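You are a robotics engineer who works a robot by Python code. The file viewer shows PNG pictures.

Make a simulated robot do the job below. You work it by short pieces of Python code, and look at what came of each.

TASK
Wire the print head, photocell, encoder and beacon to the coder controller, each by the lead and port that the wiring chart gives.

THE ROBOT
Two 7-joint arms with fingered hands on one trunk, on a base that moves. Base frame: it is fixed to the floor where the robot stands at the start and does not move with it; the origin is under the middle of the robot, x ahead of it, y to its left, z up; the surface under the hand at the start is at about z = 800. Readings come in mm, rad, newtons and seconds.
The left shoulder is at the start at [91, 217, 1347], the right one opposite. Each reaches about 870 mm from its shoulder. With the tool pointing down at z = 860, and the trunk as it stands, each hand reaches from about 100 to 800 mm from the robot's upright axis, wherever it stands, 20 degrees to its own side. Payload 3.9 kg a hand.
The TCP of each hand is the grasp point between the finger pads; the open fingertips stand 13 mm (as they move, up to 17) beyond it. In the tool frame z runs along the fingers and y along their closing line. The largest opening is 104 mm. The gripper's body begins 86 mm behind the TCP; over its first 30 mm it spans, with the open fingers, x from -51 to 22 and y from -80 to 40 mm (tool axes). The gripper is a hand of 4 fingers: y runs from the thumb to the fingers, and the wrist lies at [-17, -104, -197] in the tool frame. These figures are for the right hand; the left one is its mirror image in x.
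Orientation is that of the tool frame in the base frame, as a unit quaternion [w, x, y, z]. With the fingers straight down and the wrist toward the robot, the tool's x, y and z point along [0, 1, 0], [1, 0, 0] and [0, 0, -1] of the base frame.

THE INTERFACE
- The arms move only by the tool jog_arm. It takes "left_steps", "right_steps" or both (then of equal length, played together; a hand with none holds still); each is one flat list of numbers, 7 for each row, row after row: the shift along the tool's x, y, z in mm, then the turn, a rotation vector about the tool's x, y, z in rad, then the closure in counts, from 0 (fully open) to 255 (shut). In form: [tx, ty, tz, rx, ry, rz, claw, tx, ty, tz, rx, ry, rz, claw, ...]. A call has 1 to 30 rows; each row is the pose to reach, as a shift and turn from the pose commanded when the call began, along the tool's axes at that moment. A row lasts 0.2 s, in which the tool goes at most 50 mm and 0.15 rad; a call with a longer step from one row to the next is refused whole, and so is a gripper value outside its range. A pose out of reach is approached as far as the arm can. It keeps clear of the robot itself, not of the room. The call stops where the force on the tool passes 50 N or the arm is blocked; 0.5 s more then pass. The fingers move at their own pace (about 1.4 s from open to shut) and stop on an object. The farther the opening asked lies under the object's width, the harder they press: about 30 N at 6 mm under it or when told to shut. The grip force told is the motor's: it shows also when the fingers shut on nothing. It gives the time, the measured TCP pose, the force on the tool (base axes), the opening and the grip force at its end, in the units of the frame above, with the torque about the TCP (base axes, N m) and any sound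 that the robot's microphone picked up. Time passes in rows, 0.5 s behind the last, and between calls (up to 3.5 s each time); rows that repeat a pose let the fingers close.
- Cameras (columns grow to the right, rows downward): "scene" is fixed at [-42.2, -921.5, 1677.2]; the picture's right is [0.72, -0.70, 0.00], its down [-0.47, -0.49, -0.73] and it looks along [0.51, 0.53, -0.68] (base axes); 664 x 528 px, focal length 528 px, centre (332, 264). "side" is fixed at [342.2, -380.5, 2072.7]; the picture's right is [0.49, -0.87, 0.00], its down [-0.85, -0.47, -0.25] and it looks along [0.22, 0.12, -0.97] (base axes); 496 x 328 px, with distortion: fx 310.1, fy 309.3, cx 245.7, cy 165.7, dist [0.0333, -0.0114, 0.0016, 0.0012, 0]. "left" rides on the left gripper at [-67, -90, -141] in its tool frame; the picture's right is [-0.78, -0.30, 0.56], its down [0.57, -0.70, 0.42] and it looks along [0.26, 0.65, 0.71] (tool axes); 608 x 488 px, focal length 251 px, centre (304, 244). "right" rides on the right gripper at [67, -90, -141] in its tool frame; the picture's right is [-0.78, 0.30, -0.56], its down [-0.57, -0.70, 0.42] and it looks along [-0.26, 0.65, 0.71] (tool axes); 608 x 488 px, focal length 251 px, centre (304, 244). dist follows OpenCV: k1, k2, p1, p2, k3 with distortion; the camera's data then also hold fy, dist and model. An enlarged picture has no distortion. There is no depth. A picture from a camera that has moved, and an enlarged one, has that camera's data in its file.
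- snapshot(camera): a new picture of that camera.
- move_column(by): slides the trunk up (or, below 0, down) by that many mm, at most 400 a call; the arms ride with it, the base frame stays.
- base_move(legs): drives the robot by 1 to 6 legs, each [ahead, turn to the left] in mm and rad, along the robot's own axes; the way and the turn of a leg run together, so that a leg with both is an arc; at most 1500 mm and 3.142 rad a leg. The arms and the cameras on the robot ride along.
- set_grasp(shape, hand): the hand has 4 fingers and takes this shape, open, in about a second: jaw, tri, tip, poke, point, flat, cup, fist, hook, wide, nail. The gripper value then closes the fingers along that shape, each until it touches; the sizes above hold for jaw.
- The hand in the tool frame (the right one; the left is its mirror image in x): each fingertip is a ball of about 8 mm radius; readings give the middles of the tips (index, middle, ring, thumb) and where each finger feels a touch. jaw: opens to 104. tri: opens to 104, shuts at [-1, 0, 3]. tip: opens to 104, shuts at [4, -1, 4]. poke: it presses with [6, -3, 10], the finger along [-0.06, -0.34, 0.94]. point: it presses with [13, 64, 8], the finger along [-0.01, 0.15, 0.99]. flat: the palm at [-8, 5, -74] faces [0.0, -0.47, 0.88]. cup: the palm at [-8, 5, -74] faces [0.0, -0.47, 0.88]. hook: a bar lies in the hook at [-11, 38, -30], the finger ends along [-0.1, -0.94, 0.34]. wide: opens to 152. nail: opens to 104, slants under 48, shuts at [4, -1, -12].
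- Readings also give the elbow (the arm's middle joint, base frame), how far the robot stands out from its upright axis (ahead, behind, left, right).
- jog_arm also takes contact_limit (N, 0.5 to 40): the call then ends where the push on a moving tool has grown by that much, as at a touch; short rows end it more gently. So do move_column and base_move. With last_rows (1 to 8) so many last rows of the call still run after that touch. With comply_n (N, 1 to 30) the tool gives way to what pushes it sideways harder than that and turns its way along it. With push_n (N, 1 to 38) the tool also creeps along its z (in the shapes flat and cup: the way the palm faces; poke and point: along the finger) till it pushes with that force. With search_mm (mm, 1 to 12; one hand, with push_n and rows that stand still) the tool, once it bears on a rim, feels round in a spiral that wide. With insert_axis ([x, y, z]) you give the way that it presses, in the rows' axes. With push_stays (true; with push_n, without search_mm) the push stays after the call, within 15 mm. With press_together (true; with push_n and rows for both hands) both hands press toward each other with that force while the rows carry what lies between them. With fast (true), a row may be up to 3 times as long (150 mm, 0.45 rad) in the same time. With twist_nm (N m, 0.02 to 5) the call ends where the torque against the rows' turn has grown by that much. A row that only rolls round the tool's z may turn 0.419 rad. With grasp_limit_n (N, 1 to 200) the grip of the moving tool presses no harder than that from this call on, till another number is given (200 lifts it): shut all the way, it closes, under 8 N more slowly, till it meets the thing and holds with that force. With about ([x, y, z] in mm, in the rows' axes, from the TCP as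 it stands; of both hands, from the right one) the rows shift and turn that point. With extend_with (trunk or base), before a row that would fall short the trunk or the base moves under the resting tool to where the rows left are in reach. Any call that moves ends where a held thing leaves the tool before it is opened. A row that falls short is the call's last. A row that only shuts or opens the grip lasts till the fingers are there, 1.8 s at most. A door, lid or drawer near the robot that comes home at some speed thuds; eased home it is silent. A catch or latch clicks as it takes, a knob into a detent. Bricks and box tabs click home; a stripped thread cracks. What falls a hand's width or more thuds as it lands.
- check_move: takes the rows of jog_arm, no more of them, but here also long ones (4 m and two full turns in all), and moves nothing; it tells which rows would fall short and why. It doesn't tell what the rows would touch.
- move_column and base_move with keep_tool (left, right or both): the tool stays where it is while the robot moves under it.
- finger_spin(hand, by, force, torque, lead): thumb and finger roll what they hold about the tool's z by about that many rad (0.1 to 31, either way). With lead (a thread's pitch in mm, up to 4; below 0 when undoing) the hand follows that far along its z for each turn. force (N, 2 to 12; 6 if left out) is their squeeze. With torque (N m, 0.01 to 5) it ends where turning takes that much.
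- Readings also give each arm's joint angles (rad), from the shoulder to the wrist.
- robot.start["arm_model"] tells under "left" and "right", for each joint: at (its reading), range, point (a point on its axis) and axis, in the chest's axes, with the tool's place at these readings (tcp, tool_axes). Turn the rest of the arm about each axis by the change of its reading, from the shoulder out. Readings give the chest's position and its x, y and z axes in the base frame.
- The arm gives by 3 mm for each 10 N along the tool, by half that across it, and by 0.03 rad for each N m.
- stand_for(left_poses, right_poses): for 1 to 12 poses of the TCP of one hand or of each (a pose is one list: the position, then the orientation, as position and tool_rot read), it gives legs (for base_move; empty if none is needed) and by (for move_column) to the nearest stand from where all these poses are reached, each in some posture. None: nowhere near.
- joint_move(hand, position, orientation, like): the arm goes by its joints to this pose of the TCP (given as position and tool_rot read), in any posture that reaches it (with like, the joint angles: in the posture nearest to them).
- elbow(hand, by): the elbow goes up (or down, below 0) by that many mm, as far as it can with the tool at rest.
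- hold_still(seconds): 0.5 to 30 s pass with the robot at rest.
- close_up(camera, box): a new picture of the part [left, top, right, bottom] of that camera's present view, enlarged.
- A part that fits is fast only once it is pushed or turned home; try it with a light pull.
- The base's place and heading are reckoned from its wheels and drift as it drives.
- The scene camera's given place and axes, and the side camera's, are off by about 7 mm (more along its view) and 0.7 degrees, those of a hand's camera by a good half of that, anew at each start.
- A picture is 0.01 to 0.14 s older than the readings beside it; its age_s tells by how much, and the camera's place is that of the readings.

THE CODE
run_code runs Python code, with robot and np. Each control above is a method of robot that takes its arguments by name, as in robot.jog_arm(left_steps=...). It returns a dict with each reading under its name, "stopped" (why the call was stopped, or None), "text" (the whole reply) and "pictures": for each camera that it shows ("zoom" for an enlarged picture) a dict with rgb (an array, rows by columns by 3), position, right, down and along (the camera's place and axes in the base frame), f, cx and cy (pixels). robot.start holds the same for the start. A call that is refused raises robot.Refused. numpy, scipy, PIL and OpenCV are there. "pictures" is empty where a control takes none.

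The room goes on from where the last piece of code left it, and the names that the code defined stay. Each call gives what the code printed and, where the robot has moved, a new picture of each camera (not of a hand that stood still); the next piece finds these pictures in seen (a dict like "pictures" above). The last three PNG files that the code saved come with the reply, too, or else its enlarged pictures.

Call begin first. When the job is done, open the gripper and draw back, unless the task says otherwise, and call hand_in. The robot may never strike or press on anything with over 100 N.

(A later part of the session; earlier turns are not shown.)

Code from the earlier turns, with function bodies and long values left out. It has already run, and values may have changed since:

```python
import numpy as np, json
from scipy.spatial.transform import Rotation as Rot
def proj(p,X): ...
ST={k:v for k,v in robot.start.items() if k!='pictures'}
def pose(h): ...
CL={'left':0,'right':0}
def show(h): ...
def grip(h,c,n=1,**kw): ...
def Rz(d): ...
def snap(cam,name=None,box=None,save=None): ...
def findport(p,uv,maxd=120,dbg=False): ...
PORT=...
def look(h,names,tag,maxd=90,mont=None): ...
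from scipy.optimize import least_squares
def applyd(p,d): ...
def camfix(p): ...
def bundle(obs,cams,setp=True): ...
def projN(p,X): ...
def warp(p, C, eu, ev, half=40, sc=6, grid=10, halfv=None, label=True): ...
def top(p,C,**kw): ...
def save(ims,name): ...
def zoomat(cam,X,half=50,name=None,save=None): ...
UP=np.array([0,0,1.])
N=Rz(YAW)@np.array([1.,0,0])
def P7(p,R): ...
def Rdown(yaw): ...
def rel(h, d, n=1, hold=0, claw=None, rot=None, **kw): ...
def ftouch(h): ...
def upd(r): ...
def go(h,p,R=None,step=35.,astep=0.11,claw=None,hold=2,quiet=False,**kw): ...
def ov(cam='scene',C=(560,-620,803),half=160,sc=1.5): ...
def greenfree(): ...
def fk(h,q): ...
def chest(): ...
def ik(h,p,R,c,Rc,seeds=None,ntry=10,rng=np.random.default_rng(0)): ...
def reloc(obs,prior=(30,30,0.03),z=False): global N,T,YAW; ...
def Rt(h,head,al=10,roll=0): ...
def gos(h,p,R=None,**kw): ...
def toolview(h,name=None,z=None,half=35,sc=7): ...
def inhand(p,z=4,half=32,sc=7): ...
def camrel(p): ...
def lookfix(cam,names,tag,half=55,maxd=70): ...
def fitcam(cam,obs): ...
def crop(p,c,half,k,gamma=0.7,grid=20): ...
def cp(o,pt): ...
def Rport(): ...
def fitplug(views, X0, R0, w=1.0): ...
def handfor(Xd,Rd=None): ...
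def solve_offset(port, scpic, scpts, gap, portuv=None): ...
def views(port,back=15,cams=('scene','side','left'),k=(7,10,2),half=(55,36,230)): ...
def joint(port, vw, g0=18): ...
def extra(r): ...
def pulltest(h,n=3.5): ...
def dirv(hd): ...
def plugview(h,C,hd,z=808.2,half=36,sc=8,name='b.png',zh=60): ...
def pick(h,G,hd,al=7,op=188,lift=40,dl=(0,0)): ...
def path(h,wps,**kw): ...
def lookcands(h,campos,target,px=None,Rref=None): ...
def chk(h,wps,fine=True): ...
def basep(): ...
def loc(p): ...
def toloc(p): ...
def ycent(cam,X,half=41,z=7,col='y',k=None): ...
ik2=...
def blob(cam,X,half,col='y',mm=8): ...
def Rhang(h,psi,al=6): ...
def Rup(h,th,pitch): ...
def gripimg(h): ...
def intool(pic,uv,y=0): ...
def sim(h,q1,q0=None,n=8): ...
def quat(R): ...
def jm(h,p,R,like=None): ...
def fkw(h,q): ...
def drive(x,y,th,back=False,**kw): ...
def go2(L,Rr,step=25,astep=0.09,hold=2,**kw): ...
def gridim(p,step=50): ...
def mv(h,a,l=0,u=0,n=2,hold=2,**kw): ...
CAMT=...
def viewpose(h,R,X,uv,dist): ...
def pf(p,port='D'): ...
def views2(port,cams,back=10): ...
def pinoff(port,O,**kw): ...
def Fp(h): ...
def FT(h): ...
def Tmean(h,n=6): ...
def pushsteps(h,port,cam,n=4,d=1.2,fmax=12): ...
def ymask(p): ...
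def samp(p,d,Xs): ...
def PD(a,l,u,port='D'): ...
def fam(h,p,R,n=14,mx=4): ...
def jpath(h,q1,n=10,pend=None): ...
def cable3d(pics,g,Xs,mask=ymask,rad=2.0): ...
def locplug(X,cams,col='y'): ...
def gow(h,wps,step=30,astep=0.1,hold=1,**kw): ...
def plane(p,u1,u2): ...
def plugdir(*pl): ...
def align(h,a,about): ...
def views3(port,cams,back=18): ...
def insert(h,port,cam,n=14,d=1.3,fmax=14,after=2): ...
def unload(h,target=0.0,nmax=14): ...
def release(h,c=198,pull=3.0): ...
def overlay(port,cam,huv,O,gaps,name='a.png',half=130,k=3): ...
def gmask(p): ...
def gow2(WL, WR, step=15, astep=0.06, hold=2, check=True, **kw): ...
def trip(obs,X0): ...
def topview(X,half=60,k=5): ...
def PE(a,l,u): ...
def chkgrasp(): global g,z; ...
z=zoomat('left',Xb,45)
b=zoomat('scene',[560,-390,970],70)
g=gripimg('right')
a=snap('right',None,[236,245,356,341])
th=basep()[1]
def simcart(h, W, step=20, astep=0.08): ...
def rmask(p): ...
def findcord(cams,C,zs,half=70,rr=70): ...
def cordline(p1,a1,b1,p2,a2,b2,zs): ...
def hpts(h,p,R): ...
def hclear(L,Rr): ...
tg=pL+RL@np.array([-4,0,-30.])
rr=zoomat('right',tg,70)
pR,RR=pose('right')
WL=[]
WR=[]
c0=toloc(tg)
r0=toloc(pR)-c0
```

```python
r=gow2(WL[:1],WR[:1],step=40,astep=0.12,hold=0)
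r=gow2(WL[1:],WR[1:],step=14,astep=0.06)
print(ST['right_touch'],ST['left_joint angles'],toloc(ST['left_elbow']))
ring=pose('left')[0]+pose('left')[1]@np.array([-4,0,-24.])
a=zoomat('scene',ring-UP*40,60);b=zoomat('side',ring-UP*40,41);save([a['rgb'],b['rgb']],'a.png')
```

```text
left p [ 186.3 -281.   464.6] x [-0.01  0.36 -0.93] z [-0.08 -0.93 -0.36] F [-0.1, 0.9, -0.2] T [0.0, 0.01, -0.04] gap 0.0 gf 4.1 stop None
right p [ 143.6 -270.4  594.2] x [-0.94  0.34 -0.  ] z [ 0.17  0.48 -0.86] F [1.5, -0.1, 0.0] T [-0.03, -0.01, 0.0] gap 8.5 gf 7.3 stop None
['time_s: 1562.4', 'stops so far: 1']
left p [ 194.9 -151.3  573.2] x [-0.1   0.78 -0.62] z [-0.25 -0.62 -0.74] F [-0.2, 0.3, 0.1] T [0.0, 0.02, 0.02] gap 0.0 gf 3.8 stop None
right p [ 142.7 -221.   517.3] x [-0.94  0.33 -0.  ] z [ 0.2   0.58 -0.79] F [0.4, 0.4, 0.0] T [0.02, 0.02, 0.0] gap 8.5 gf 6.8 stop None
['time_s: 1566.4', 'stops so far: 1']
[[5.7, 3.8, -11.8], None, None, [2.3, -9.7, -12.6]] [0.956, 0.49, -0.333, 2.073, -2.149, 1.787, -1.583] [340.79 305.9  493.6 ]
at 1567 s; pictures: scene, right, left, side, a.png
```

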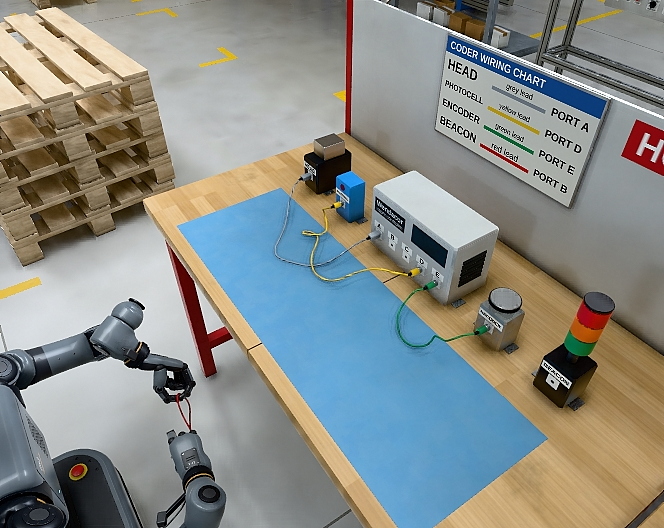

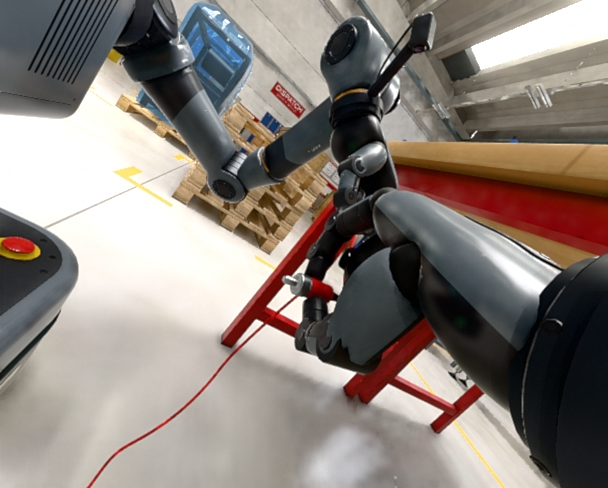

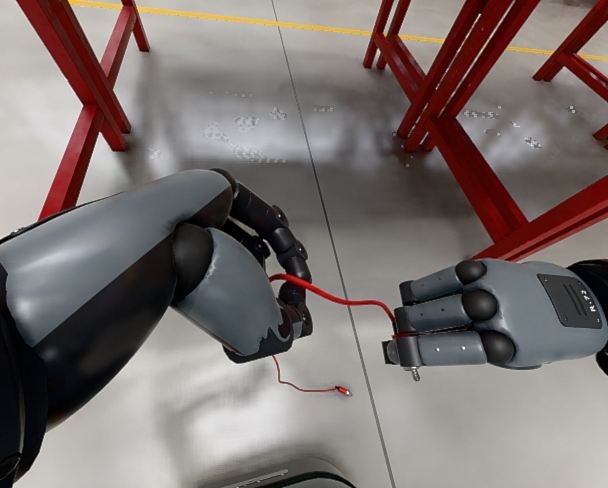

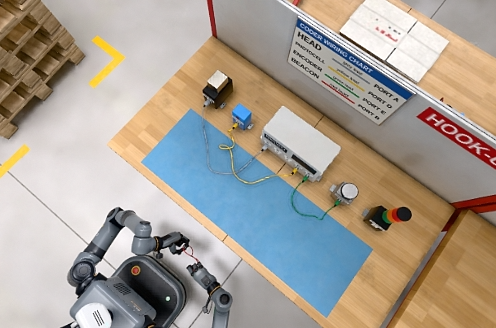

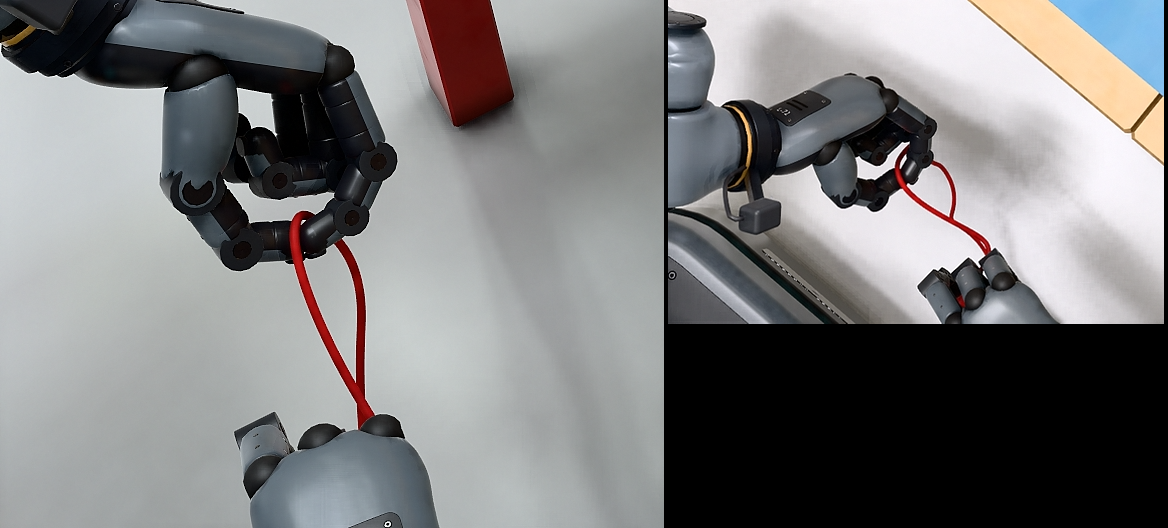

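```python
A_=dirv(th);L_=dirv(th+90)
pR,RR=pose('right');print(hclear(pose('left'),(pR+L_*25-UP*28,RR)))
r=gos('right',pR+L_*25-UP*28,RR,step=8,hold=1)
r=grip('right',90,n=3);show('right')
r=rel('right',-L_*80-A_*10+UP*20,n=4,hold=1)
r=upd(robot.hold_still(seconds=2))
a=zoomat('scene',ring-UP*60,60);b=zoomat('right',ring-UP*60,110);save([a['rgb'],b['rgb']],'a.png')
```

```text
(np.float64(37.54270190421667), 0, 3)
right p [ 147.6 -197.6  489. ] x [-0.94  0.33 -0.  ] z [ 0.2   0.58 -0.79] F [0.2, 0.4, 0.0] T [-0.01, 0.02, -0.04] gap 8.3 gf 7.3 stop None
right p [ 147.6 -197.6  489.1] x [-0.94  0.33 -0.01] z [ 0.21  0.58 -0.79] F [0.4, 0.3, -0.1] T [0.03, 0.01, 0.0] gap 67.5 gf 0.0 stop None
right p [ 124.  -275.4  507.3] x [-0.94  0.33 -0.  ] z [ 0.2   0.58 -0.79] F [-0.2, 0.0, 0.5] T [-0.02, -0.02, 0.01] gap 67.5 gf 0.1 stop None
at 1578 s; pictures: scene, right, side, a.png
```

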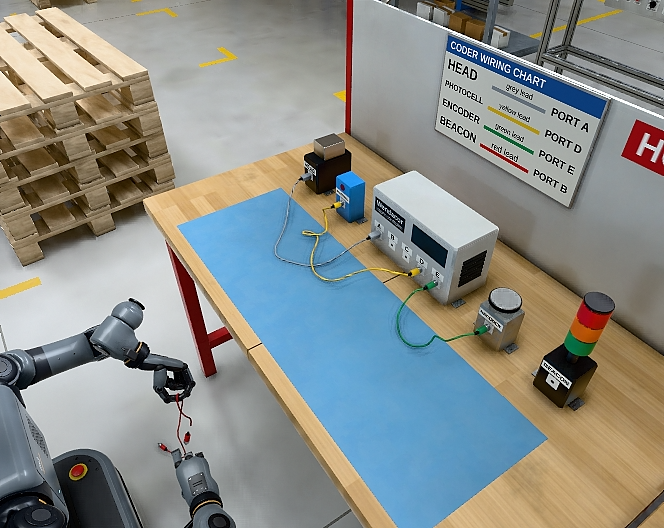

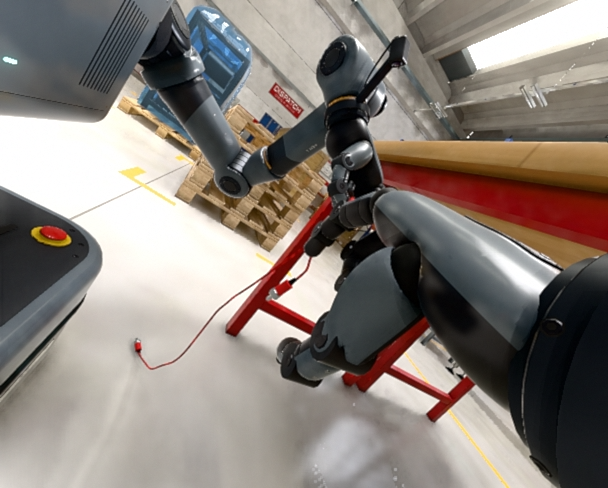

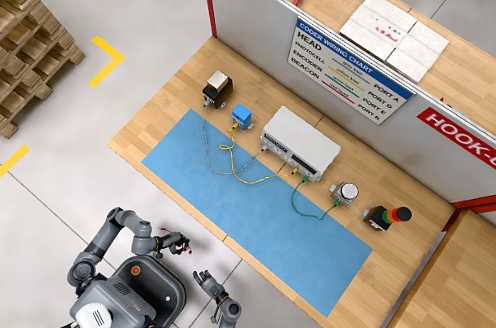

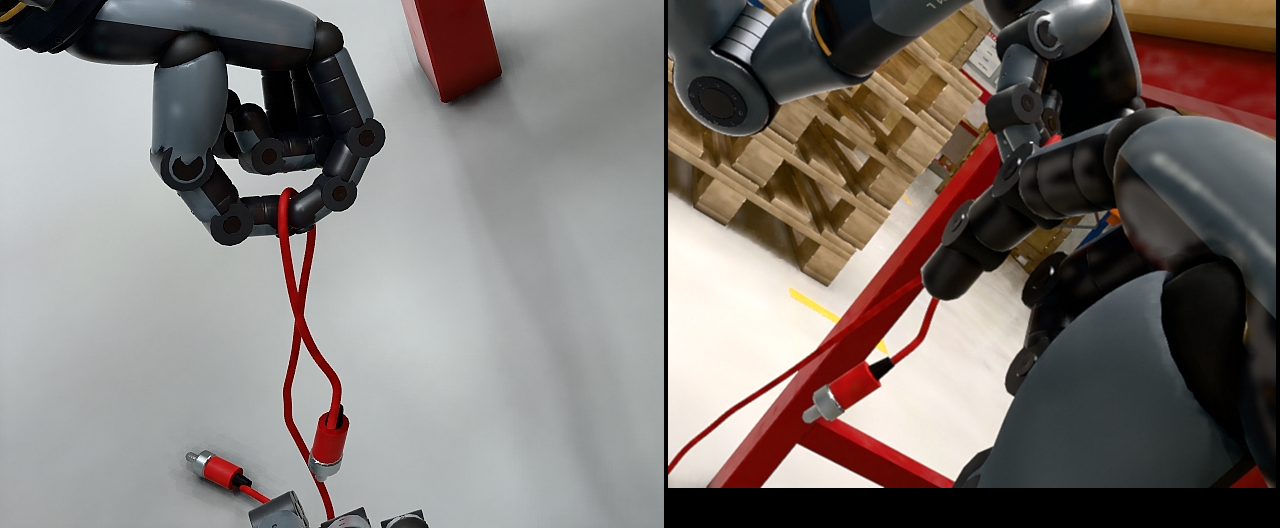

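```python
print(ST['stands out'],(basep()[0]-PORT['D'])@N+ST['stands out'][0])
r=upd(robot.set_grasp(shape='tri',hand='right'));CL['right']=0
r=grip('right',165,n=1,grasp_limit_n=15)
assert (basep()[0]-PORT['D'])@N+ST['stands out'][0]<-450
r=upd(robot.move_column(by=320,contact_limit=8));print(r['stopped'],ST['chest position'])
a=snap('scene',None,[90,260,290,420])
r=upd(robot.move_column(by=320,contact_limit=8));print(r['stopped'],ST['chest position']);show('left');show('right')
ring=pose('left')[0]+pose('left')[1]@np.array([-4,0,-24.])
b=zoomat('scene',ring-UP*60,70);save([a['rgb'],b['rgb']],'a.png')
```

```text
[490.0, 242.0, 378.0, 558.0] -504.20699837685277
None [-223.9, -11.0, 924.1]
None [-223.4, -11.2, 1246.0]
left p [ 194.3 -150.6 1214. ] x [-0.1   0.78 -0.62] z [-0.25 -0.62 -0.74] F [0.6, 0.0, -1.1] T [0.0, -0.02, -0.01] gap 0.0 gf 3.9 stop None
right p [ 124.3 -274.7 1148.3] x [-0.94  0.33 -0.  ] z [ 0.2   0.58 -0.79] F [-0.6, 0.5, -0.8] T [-0.02, -0.04, -0.01] gap 37.3 gf 0.0 stop None
at 1626 s; pictures: scene, right, left, side, a.png
```

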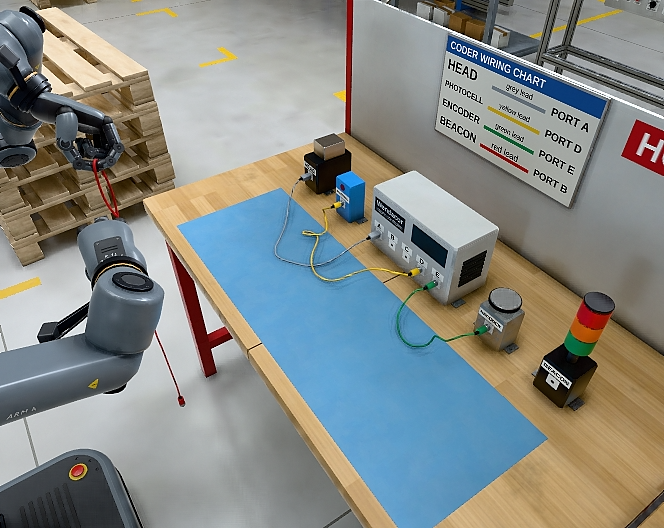

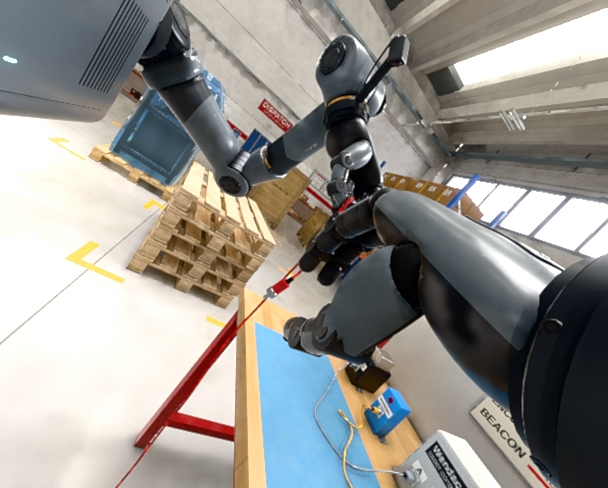

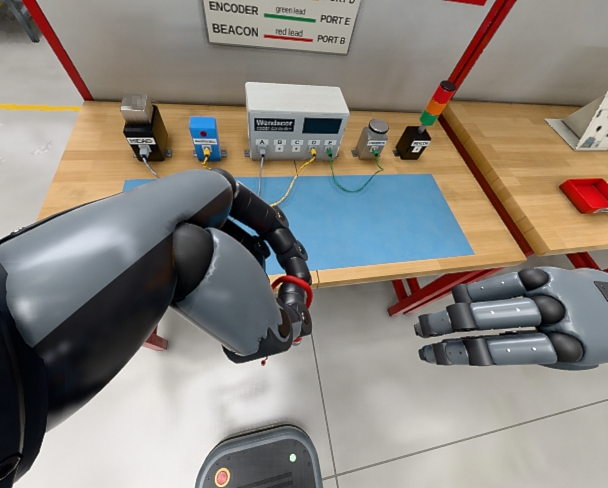

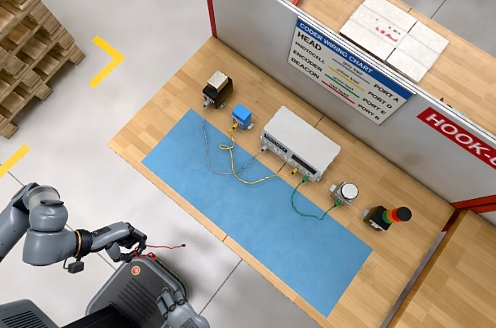

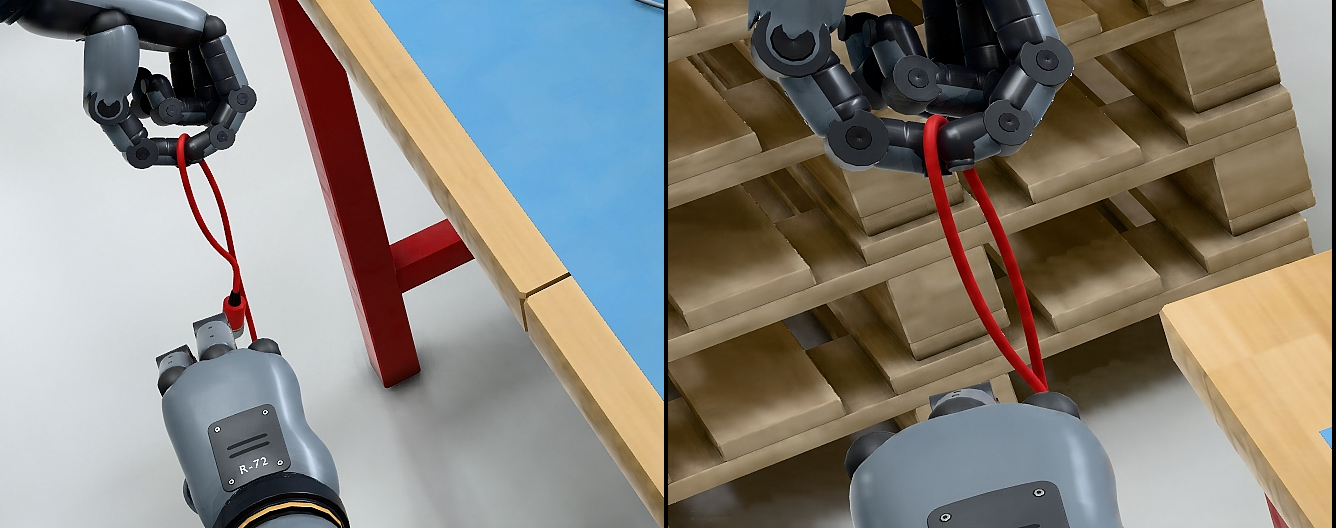

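```python
X2=ring-UP*790
X2,ps=locplug(X2,['scene','side','left'],'r');print(toloc(X2),ring-X2)
save([p_['rgb'] for p_ in ps[:2]],'a.png')
cz=chest()[0][2]
for al_,ro_ in((50,15),(60,15),(60,30)):
    R_=Rt('left',th-80,al_,ro_);p_=loc([440,-60,cz+270])
    print(al_,ro_,chk('left',[(p_,R_)])[:200]);fam('left',p_,R_,mx=2)
PSI=th+35;Rh=Rhang('right',PSI,11)
print('right');fam('right',loc([440,-40,cz-490]),Rh);print(ST['right_joint angles'])
```

```text
plug [ 172.23 -120.11  637.61] [-584.  202. -213.] res [-49.9 -42.9 102.5 -19.7  -1.4  46.9]
[409.63 -39.06 637.61] [ 28.46 -18.68 596.68]
50 15 every row is in reach
    0.0 [ 2.23  1.14 -1.21  1.5  -1.1   1.31 -1.48] 0.69 [ 251.  362. 1469.]
    0.0 [ 2.01  1.07 -0.8   1.86  1.81 -1.45  2.07] 0.56 [ 284.  360. 1437.]
60 15 every row is in reach
    0.0 [ 1.85  1.04 -0.69  1.62 -1.44  1.4  -1.26] 0.61 [ 303.  365. 1406.]
    0.0 [ 1.78  1.02 -0.58  2.    1.62 -1.44  2.25] 0.51 [ 311.  366. 1391.]
60 30 every row is in reach
    0.0 [ 2.19  1.19 -1.26  1.54 -0.93  1.22 -1.31] 0.77 [ 249.  376. 1459.]
    0.0 [ 1.97  1.13 -0.8   1.87  1.96 -1.34  2.26] 0.65 [ 278.  376. 1428.]
right
    0.0 [ 0.2   0.8  -1.23  1.47  0.05  0.64 -1.05] 1.04 [ 137. -405. 1031.]
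    0.39 [ 0.12  0.76 -0.81  1.57  2.56 -0.65  2.75] 0.26 [ 125. -403. 1026.]
    8.3 [ 1.26 -0.39  2.57  1.36 -0.4  -1.9   2.09] 0.0 [ 305.  -82. 1117.]
[1.005, 2.11, -1.475, 2.265, 0.154, 0.99, 1.072]
at 1633 s; pictures: scene, side, a.png
```

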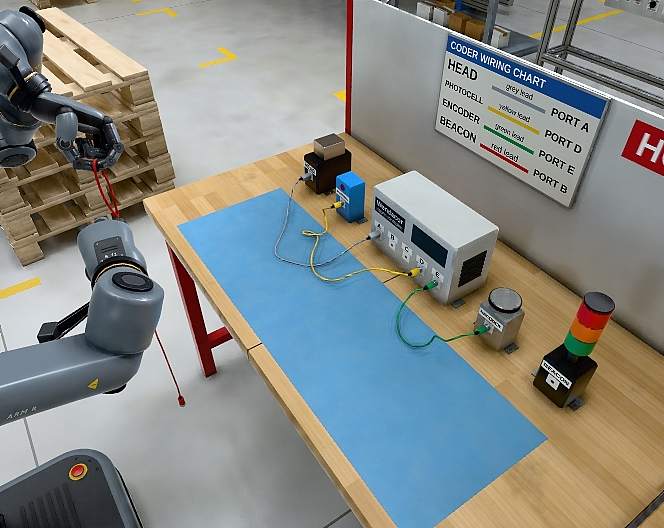

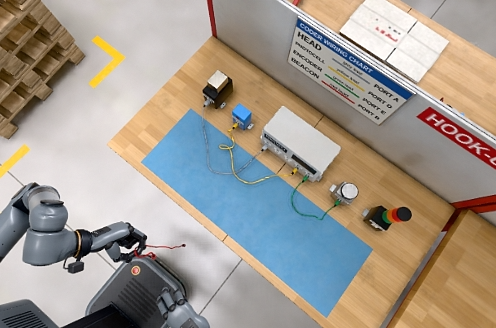

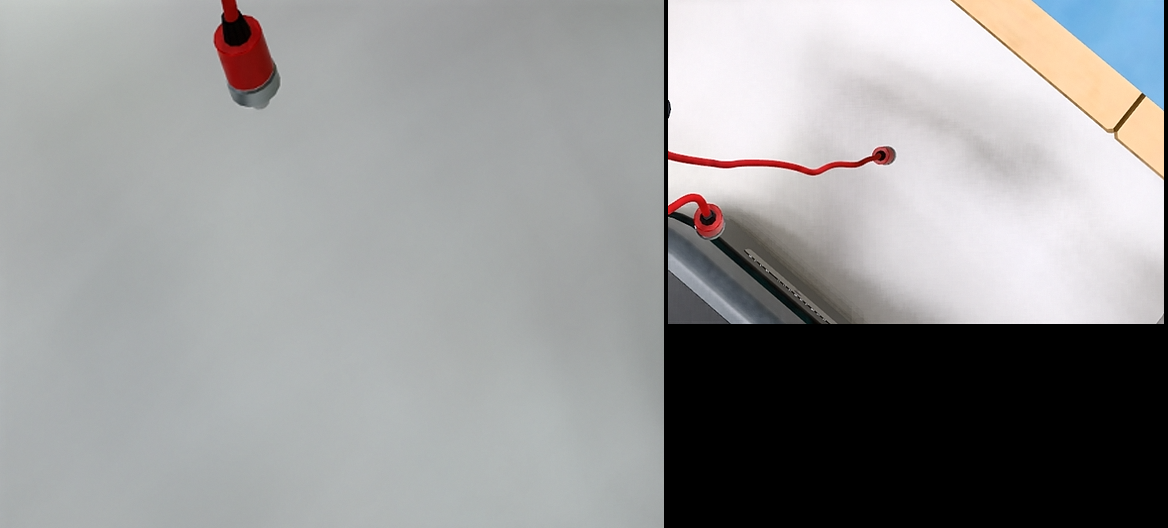

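```python
X2=trip([(ps[0],np.array([245,55.]),(0,0,0)),(ps[1],np.array([216,156.]),(0,0,0))],ring-UP*790);print(toloc(X2),ring-X2)
pL,RL=pose('left');pL1=loc([440,-65,cz+255]);RL1=Rt('left',th-82,50,15)
rv=Rot.from_matrix(RL.T@RL1).as_rotvec()
ss=(1-np.cos(np.linspace(0,np.pi,28)[1:]))/2
Wl=[(pL+(pL1-pL)*s,RL@Rot.from_rotvec(rv*s).as_matrix()) for s in ss]
r=gow('left',Wl,step=30,astep=0.1,hold=1)
ring1=pose('left')[0]+pose('left')[1]@np.array([-4,0,-24.]);X2=X2+ring1-ring;ring=ring1;print(X2,toloc(X2))
PSI=th+35;Rh=Rhang('right',PSI,11);pw=X2-dirv(PSI)*110
q1=min([o[1] for o in ik2('right',pw,Rh,ntry=24)],key=lambda q:np.abs(q-[0.2,0.8,-1.23,1.6,0.05,0.64,-1.05]).sum());print(q1)
W=jpath('right',q1,n=12,pend=(pw,Rh))
for w in W: print(toloc(w[0]).round(),round((w[0]-PORT['D'])@N),(Rz(-th)@w[1][:,0]).round(2),(Rz(-th)@w[1][:,2]).round(2))
print(chk('right',W))
```

```text
X [ 200.49 -127.34  549.12] [-555.  200. -301.] res [ 0.3 -0.  -0.3  0.2]
[438.69 -41.5  549.12] [  0.21 -11.45 685.17]
left p [ 197.7 -150.3 1500.7] x [-0.18  0.65 -0.74] z [-0.19 -0.76 -0.62] F [-0.5, -0.4, -0.2] T [0.01, 0.0, 0.02] gap 0.0 gf 3.8 stop None
   q [1.742, 0.724, -0.386, 1.499, -1.698, 1.754, -1.417] ['time_s: 1641.1', 'stops so far: 1']
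[ 202.69 -123.19  833.41] [440.17 -37.04 833.41]
[-0.13  1.16 -1.05  1.94 -0.01  0.61 -1.09]
[ 395. -194. 1115.] -597 [-0.99  0.12 -0.11] [ 0.16  0.59 -0.79]
[ 400. -188. 1082.] -592 [-0.97  0.07 -0.22] [ 0.22  0.59 -0.78]
[ 403. -181. 1050.] -589 [-0.94  0.02 -0.34] [ 0.28  0.59 -0.76]
[ 404. -172. 1019.] -588 [-0.9  -0.02 -0.44] [ 0.34  0.6  -0.72]
[ 403. -163.  990.] -590 [-0.84 -0.05 -0.55] [ 0.41  0.62 -0.68]
[ 399. -153.  962.] -593 [-0.76 -0.07 -0.64] [ 0.47  0.63 -0.62]
[ 395. -143.  937.] -598 [-0.68 -0.07 -0.73] [ 0.53  0.64 -0.56]
[ 388. -132.  913.] -604 [-0.58 -0.07 -0.81] [ 0.6   0.64 -0.49]
[ 381. -123.  891.] -612 [-0.48 -0.07 -0.87] [ 0.65  0.63 -0.41]
[ 372. -114.  870.] -621 [-0.37 -0.08 -0.93] [ 0.71  0.62 -0.34]
[ 362. -107.  851.] -631 [-0.26 -0.09 -0.96] [ 0.76  0.6  -0.26]
[ 350. -100.  833.] -643 [-0.16 -0.11 -0.98] [ 0.8   0.56 -0.19]
every row is in reach
at 1643 s; pictures: scene, left, side
```

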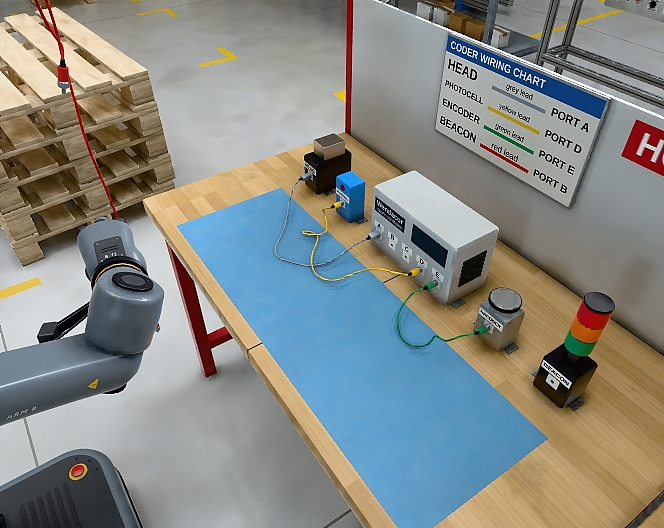

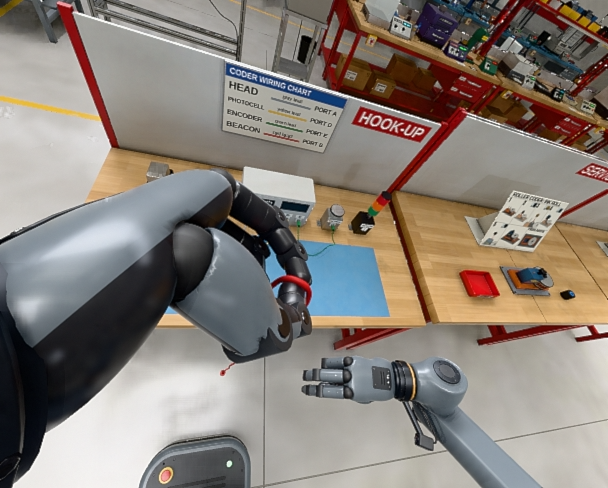

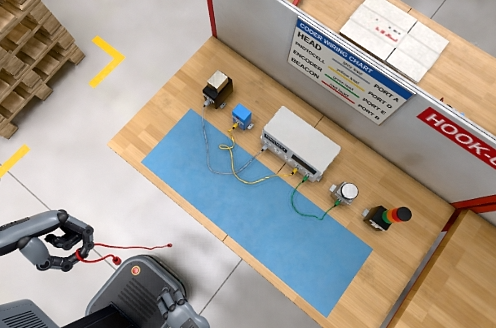

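```python
r=gow('right',W,step=35,astep=0.11,hold=1)
r=upd(robot.hold_still(seconds=15))
for i in range(4):
    X2,ps=locplug(X2,['scene','right'],'r');r=upd(robot.hold_still(seconds=0.5))
s=zoomat('side',X2,41);l=zoomat('left',X2,50)
save([ps[0]['rgb'][:488],ps[1]['rgb']],'a.png');save([gridim(s),gridim(l)],'b.png')
```

```text
right p [ 105.  -170.6  832.2] x [-0.17 -0.08 -0.98] z [ 0.89  0.42 -0.19] F [0.3, 0.7, 0.0] T [0.02, 0.0, 0.0] gap 37.3 gf 0.0 stop None
   q [0.204, 1.302, -1.438, 2.054, 0.461, 0.606, -1.461] ['time_s: 1650.9', 'stops so far: 1']
plug [ 202.31 -131.47  832.61] [-553.  196.  -18.] res [ 1.4  0.4  1.1 -0.8]
plug [ 202.32 -131.49  832.61] [-553.  196.  -18.] res [ 1.5  0.4  1.1 -0.9]
plug [ 202.32 -131.5   832.63] [-553.  196.  -18.] res [ 1.4  0.4  1.1 -0.9]
plug [ 202.33 -131.52  832.64] [-553.  196.  -18.] res [ 1.4  0.4  1.1 -0.9]
at 1671 s; pictures: scene, right, side, a.png, b.png
```

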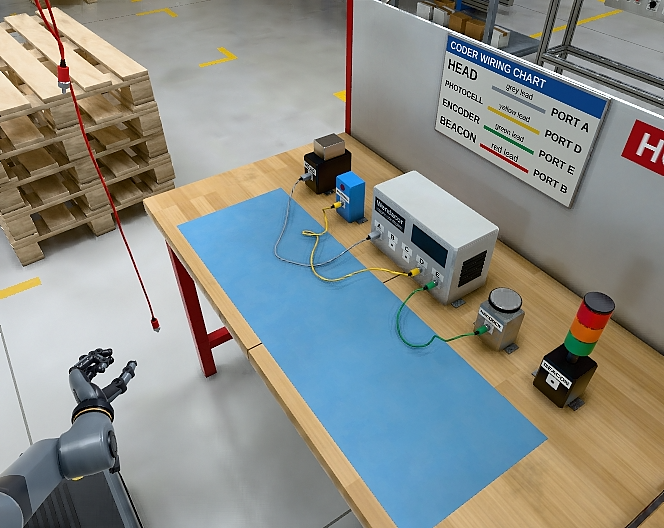

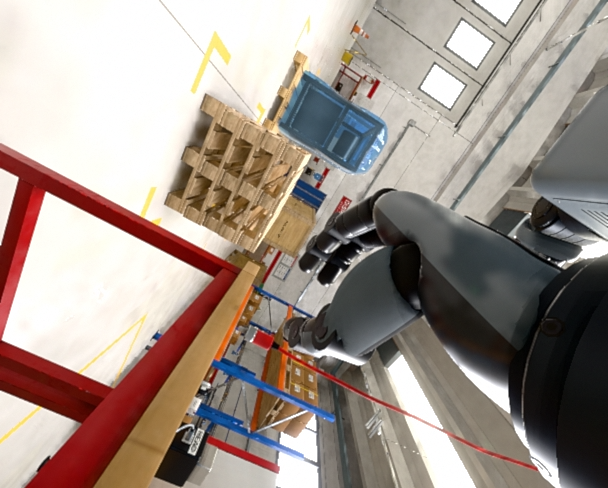

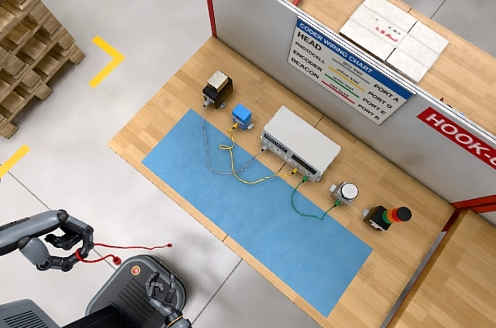

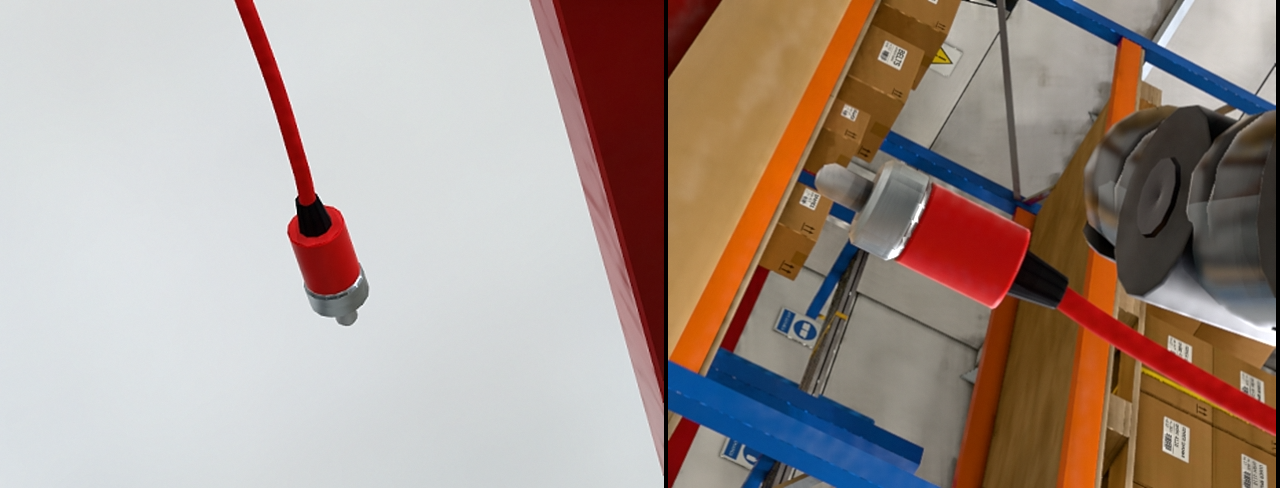

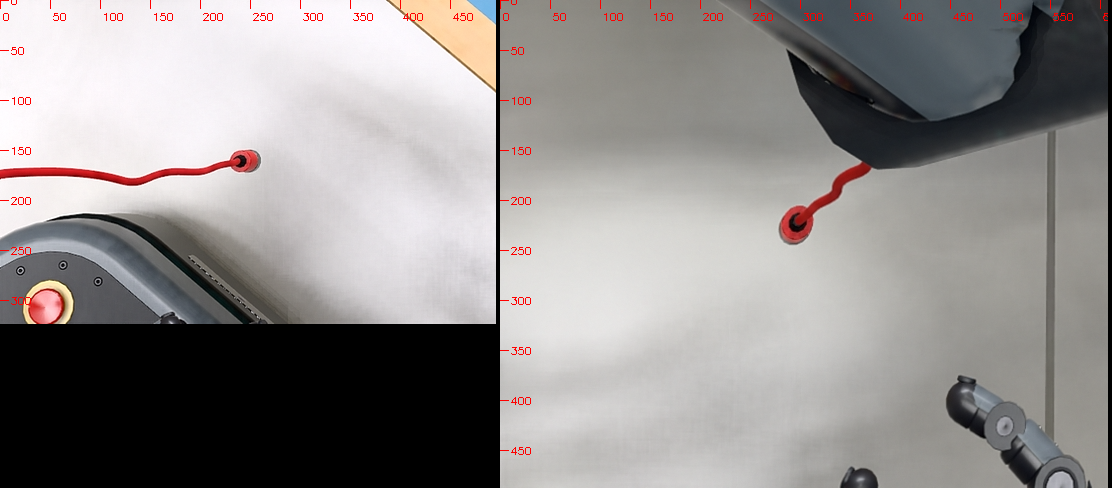

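```python
Xb=X2.copy();pg=Xb-Rh@np.array([-2.0,0,2.0])
r=gos('right',pg-dirv(PSI)*22,Rh,step=15,hold=3)
def chkgrasp(cam='left',half=30):
    global g,z
    g=gripimg('right');z=zoomat(cam,Xb,half)
    save([gridim(g),gridim(z)],'a.png')
    p,R=pose('right')
    for t in ST['right_fingertips']+[(0,0,3)]:
        print(t,np.round(proj(camfix(z),p+R@np.array(t)),0))
chkgrasp()
```

```text
right p [ 177.7 -140.3  831.1] x [-0.17 -0.08 -0.98] z [ 0.89  0.42 -0.19] F [-1.2, -0.2, -0.2] T [0.01, 0.03, -0.03] gap 37.3 gf 0.0 stop None
[9.2, 26.1, 3.9] [253. 402.]
[-11.8, 26.3, 4.2] [246. 386.]
[-29.9, -7.0, -54.2] [481. 471.]
[-0.4, -27.0, 2.7] [425. 257.]
(0, 0, 3) [339. 327.]
at 1676 s; pictures: scene, right, side, a.png
```

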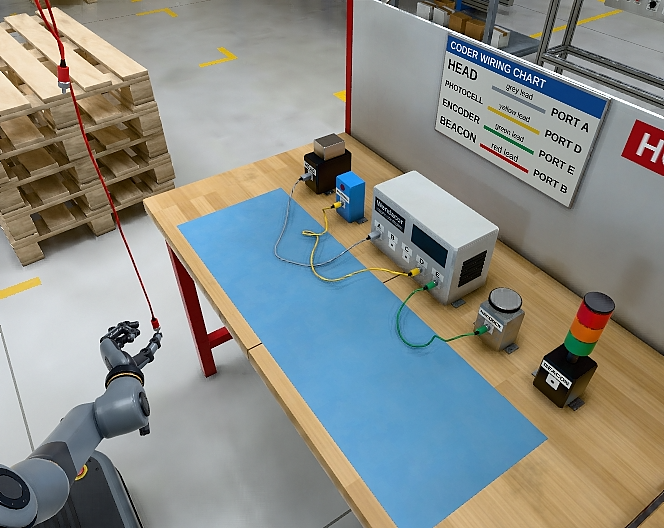

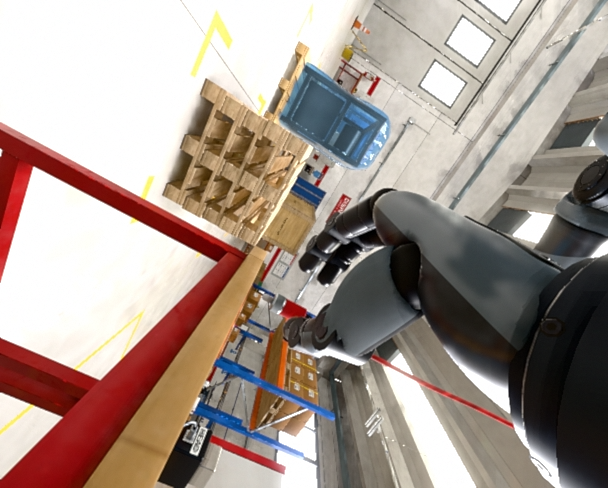

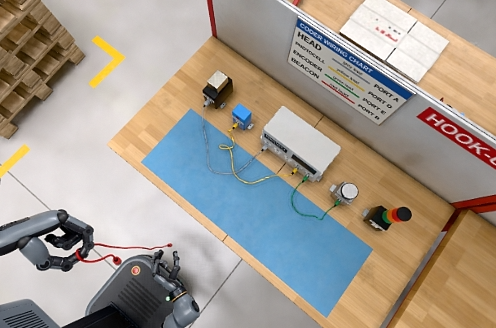

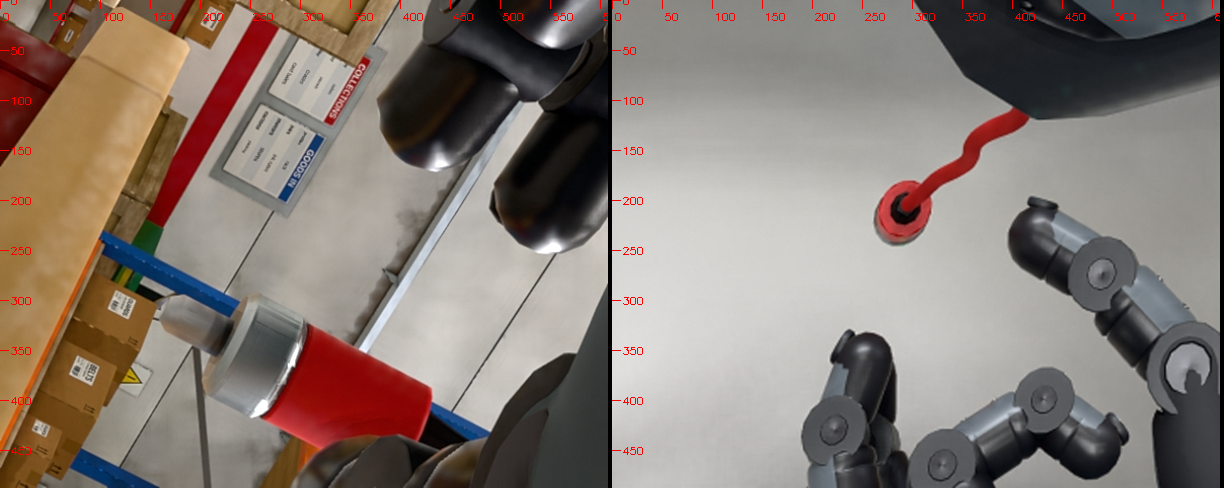

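```python
def toolproj(h,pic,x):
    c,Rc=CAMT[h];d=Rc.T@(np.array(x,float)-c);return np.array([pic['cx']+pic['f']*d[0]/d[2],pic['cy']+pic['f']*d[1]/d[2]])
def plugintool(g,ucol,z,ubody,thumb,middle):
    p,R=pose('right');ft=ST['right_fingertips'];q=camfix(z)
    off=np.mean([np.array(u)-proj(q,p+R@np.array(t)) for u,t in((thumb,ft[3]),(middle,ft[1])) if u is not None],axis=0)
    dn=R.T@-UP;sc=np.linalg.norm(q['position']-p)/q['f']
    def res(x): return np.r_[(toolproj('right',g,x+dn*13.25)-ucol)*180/g['f'],(proj(q,p+R@x)+off-ubody)*sc]
    s=least_squares(res,[0,0,10.]);print('off',off.round(),'body centre',s.x.round(1),'collar front',(s.x+dn*13.25).round(1),'res',s.fun.round(1));return s.x
print(toolproj('right',g,[15.5,0,5]),toolproj('right',g,ST['right_fingertips'][0]),toolproj('right',g,ST['right_fingertips'][1]))
x=plugintool(g,(226,340),z,(291,212),(422,235),(254,357))
```

```text
[286.79 234.86] [403.71  93.44] [528.45 182.01]
off [  2. -25.] body centre [-5.3 -1.2 29.6] collar front [ 7.7 -1.3 32.1] res [ 0.  -0.1  0.  -0. ]
at 1676 s; pictures: none, as the robot has not moved
```

```python
p,R=pose('right')
r=rel('right',R@np.array([0.3,-1.2,26.5]),n=6,hold=3)
chkgrasp()
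```

```text
right p [ 202.9 -131.6  824.7] x [-0.17 -0.08 -0.98] z [ 0.89  0.42 -0.19] F [-0.7, -0.4, -0.4] T [0.0, -0.01, 0.0] gap 37.3 gf 0.0 stop None
    right_mean force: [0.02, -0.19, -0.06]
[9.2, 26.1, 3.9] [209. 310.]
[-11.8, 26.3, 4.2] [202. 292.]
[-29.9, -7.0, -54.2] [431. 372.]
[-0.4, -27.0, 2.7] [380. 169.]
(0, 0, 3) [294. 237.]
at 1680 s; pictures: scene, right, side, a.png
```

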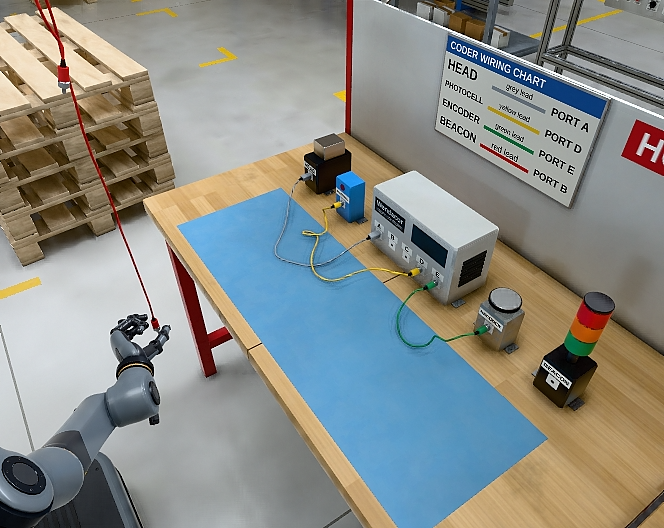

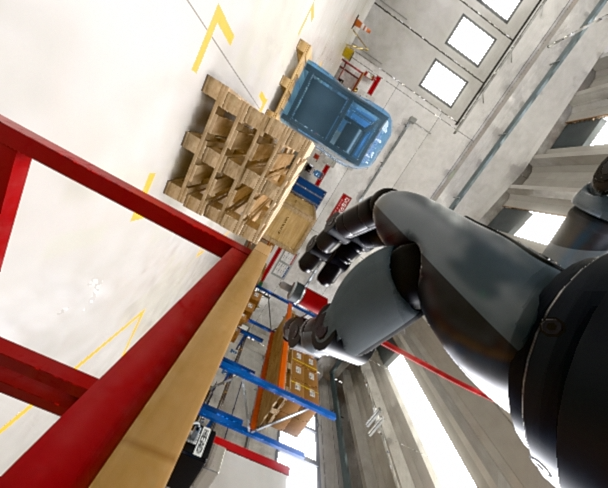

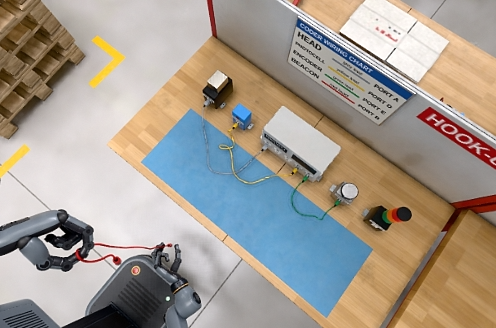

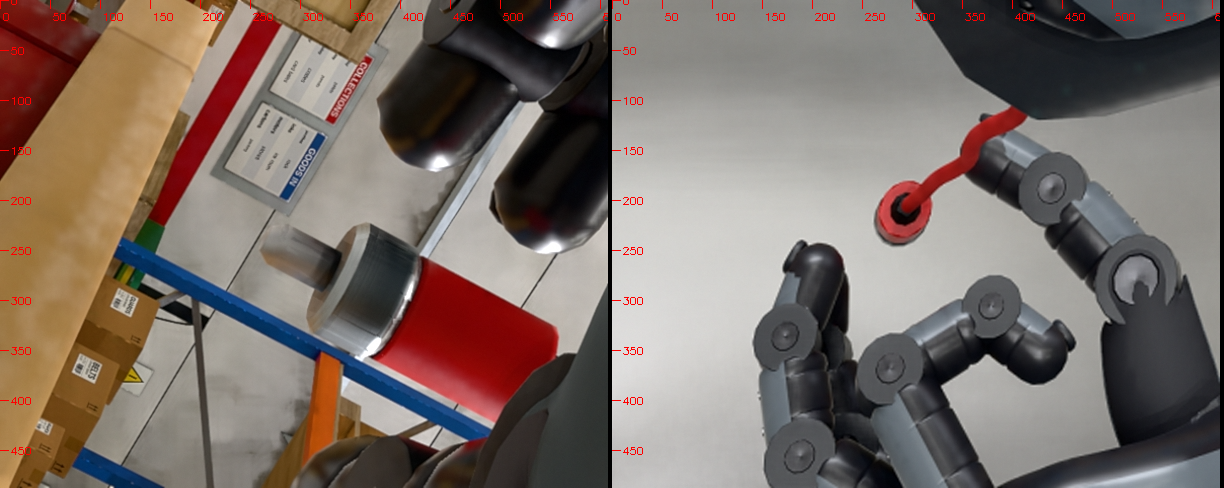

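```python
p,R=pose('right')
r=rel('right',R@np.array([-2.3,0,0.9]),n=2,hold=2)
g0=gripimg('right')
r=grip('right',255,n=4,grasp_limit_n=15)
show('right');print(ST['right_touch'],ST['right_fingertips'])
g=gripimg('right');z=zoomat('left',Xb,30)
save([gridim(g0),gridim(g)],'a.png');save([z['rgb']],'b.png')
```

```text
right p [ 202.1 -132.7  828.6] x [-0.17 -0.08 -0.98] z [ 0.89  0.42 -0.19] F [-0.2, 0.0, -1.0] T [0.0, -0.04, -0.05] gap 37.3 gf 0.0 stop None
    right_mean force: [-0.32, 0.32, -0.01]
right p [ 202.1 -132.6  828.6] x [-0.17 -0.08 -0.98] z [ 0.89  0.42 -0.19] F [0.0, -0.8, 0.4] T [0.04, -0.02, 0.04] gap 7.6 gf 14.6 stop None
[[7.5, 4.4, 5.0], [-10.8, 3.0, 3.2], None, [-0.9, -9.1, 4.4]] [[7.8, 9.2, 4.5], [-11.1, 8.7, 3.9], [-29.7, -5.4, -63.2], [-0.3, -14.8, 2.3]]
at 1686 s; pictures: scene, right, side, a.png, b.png
```

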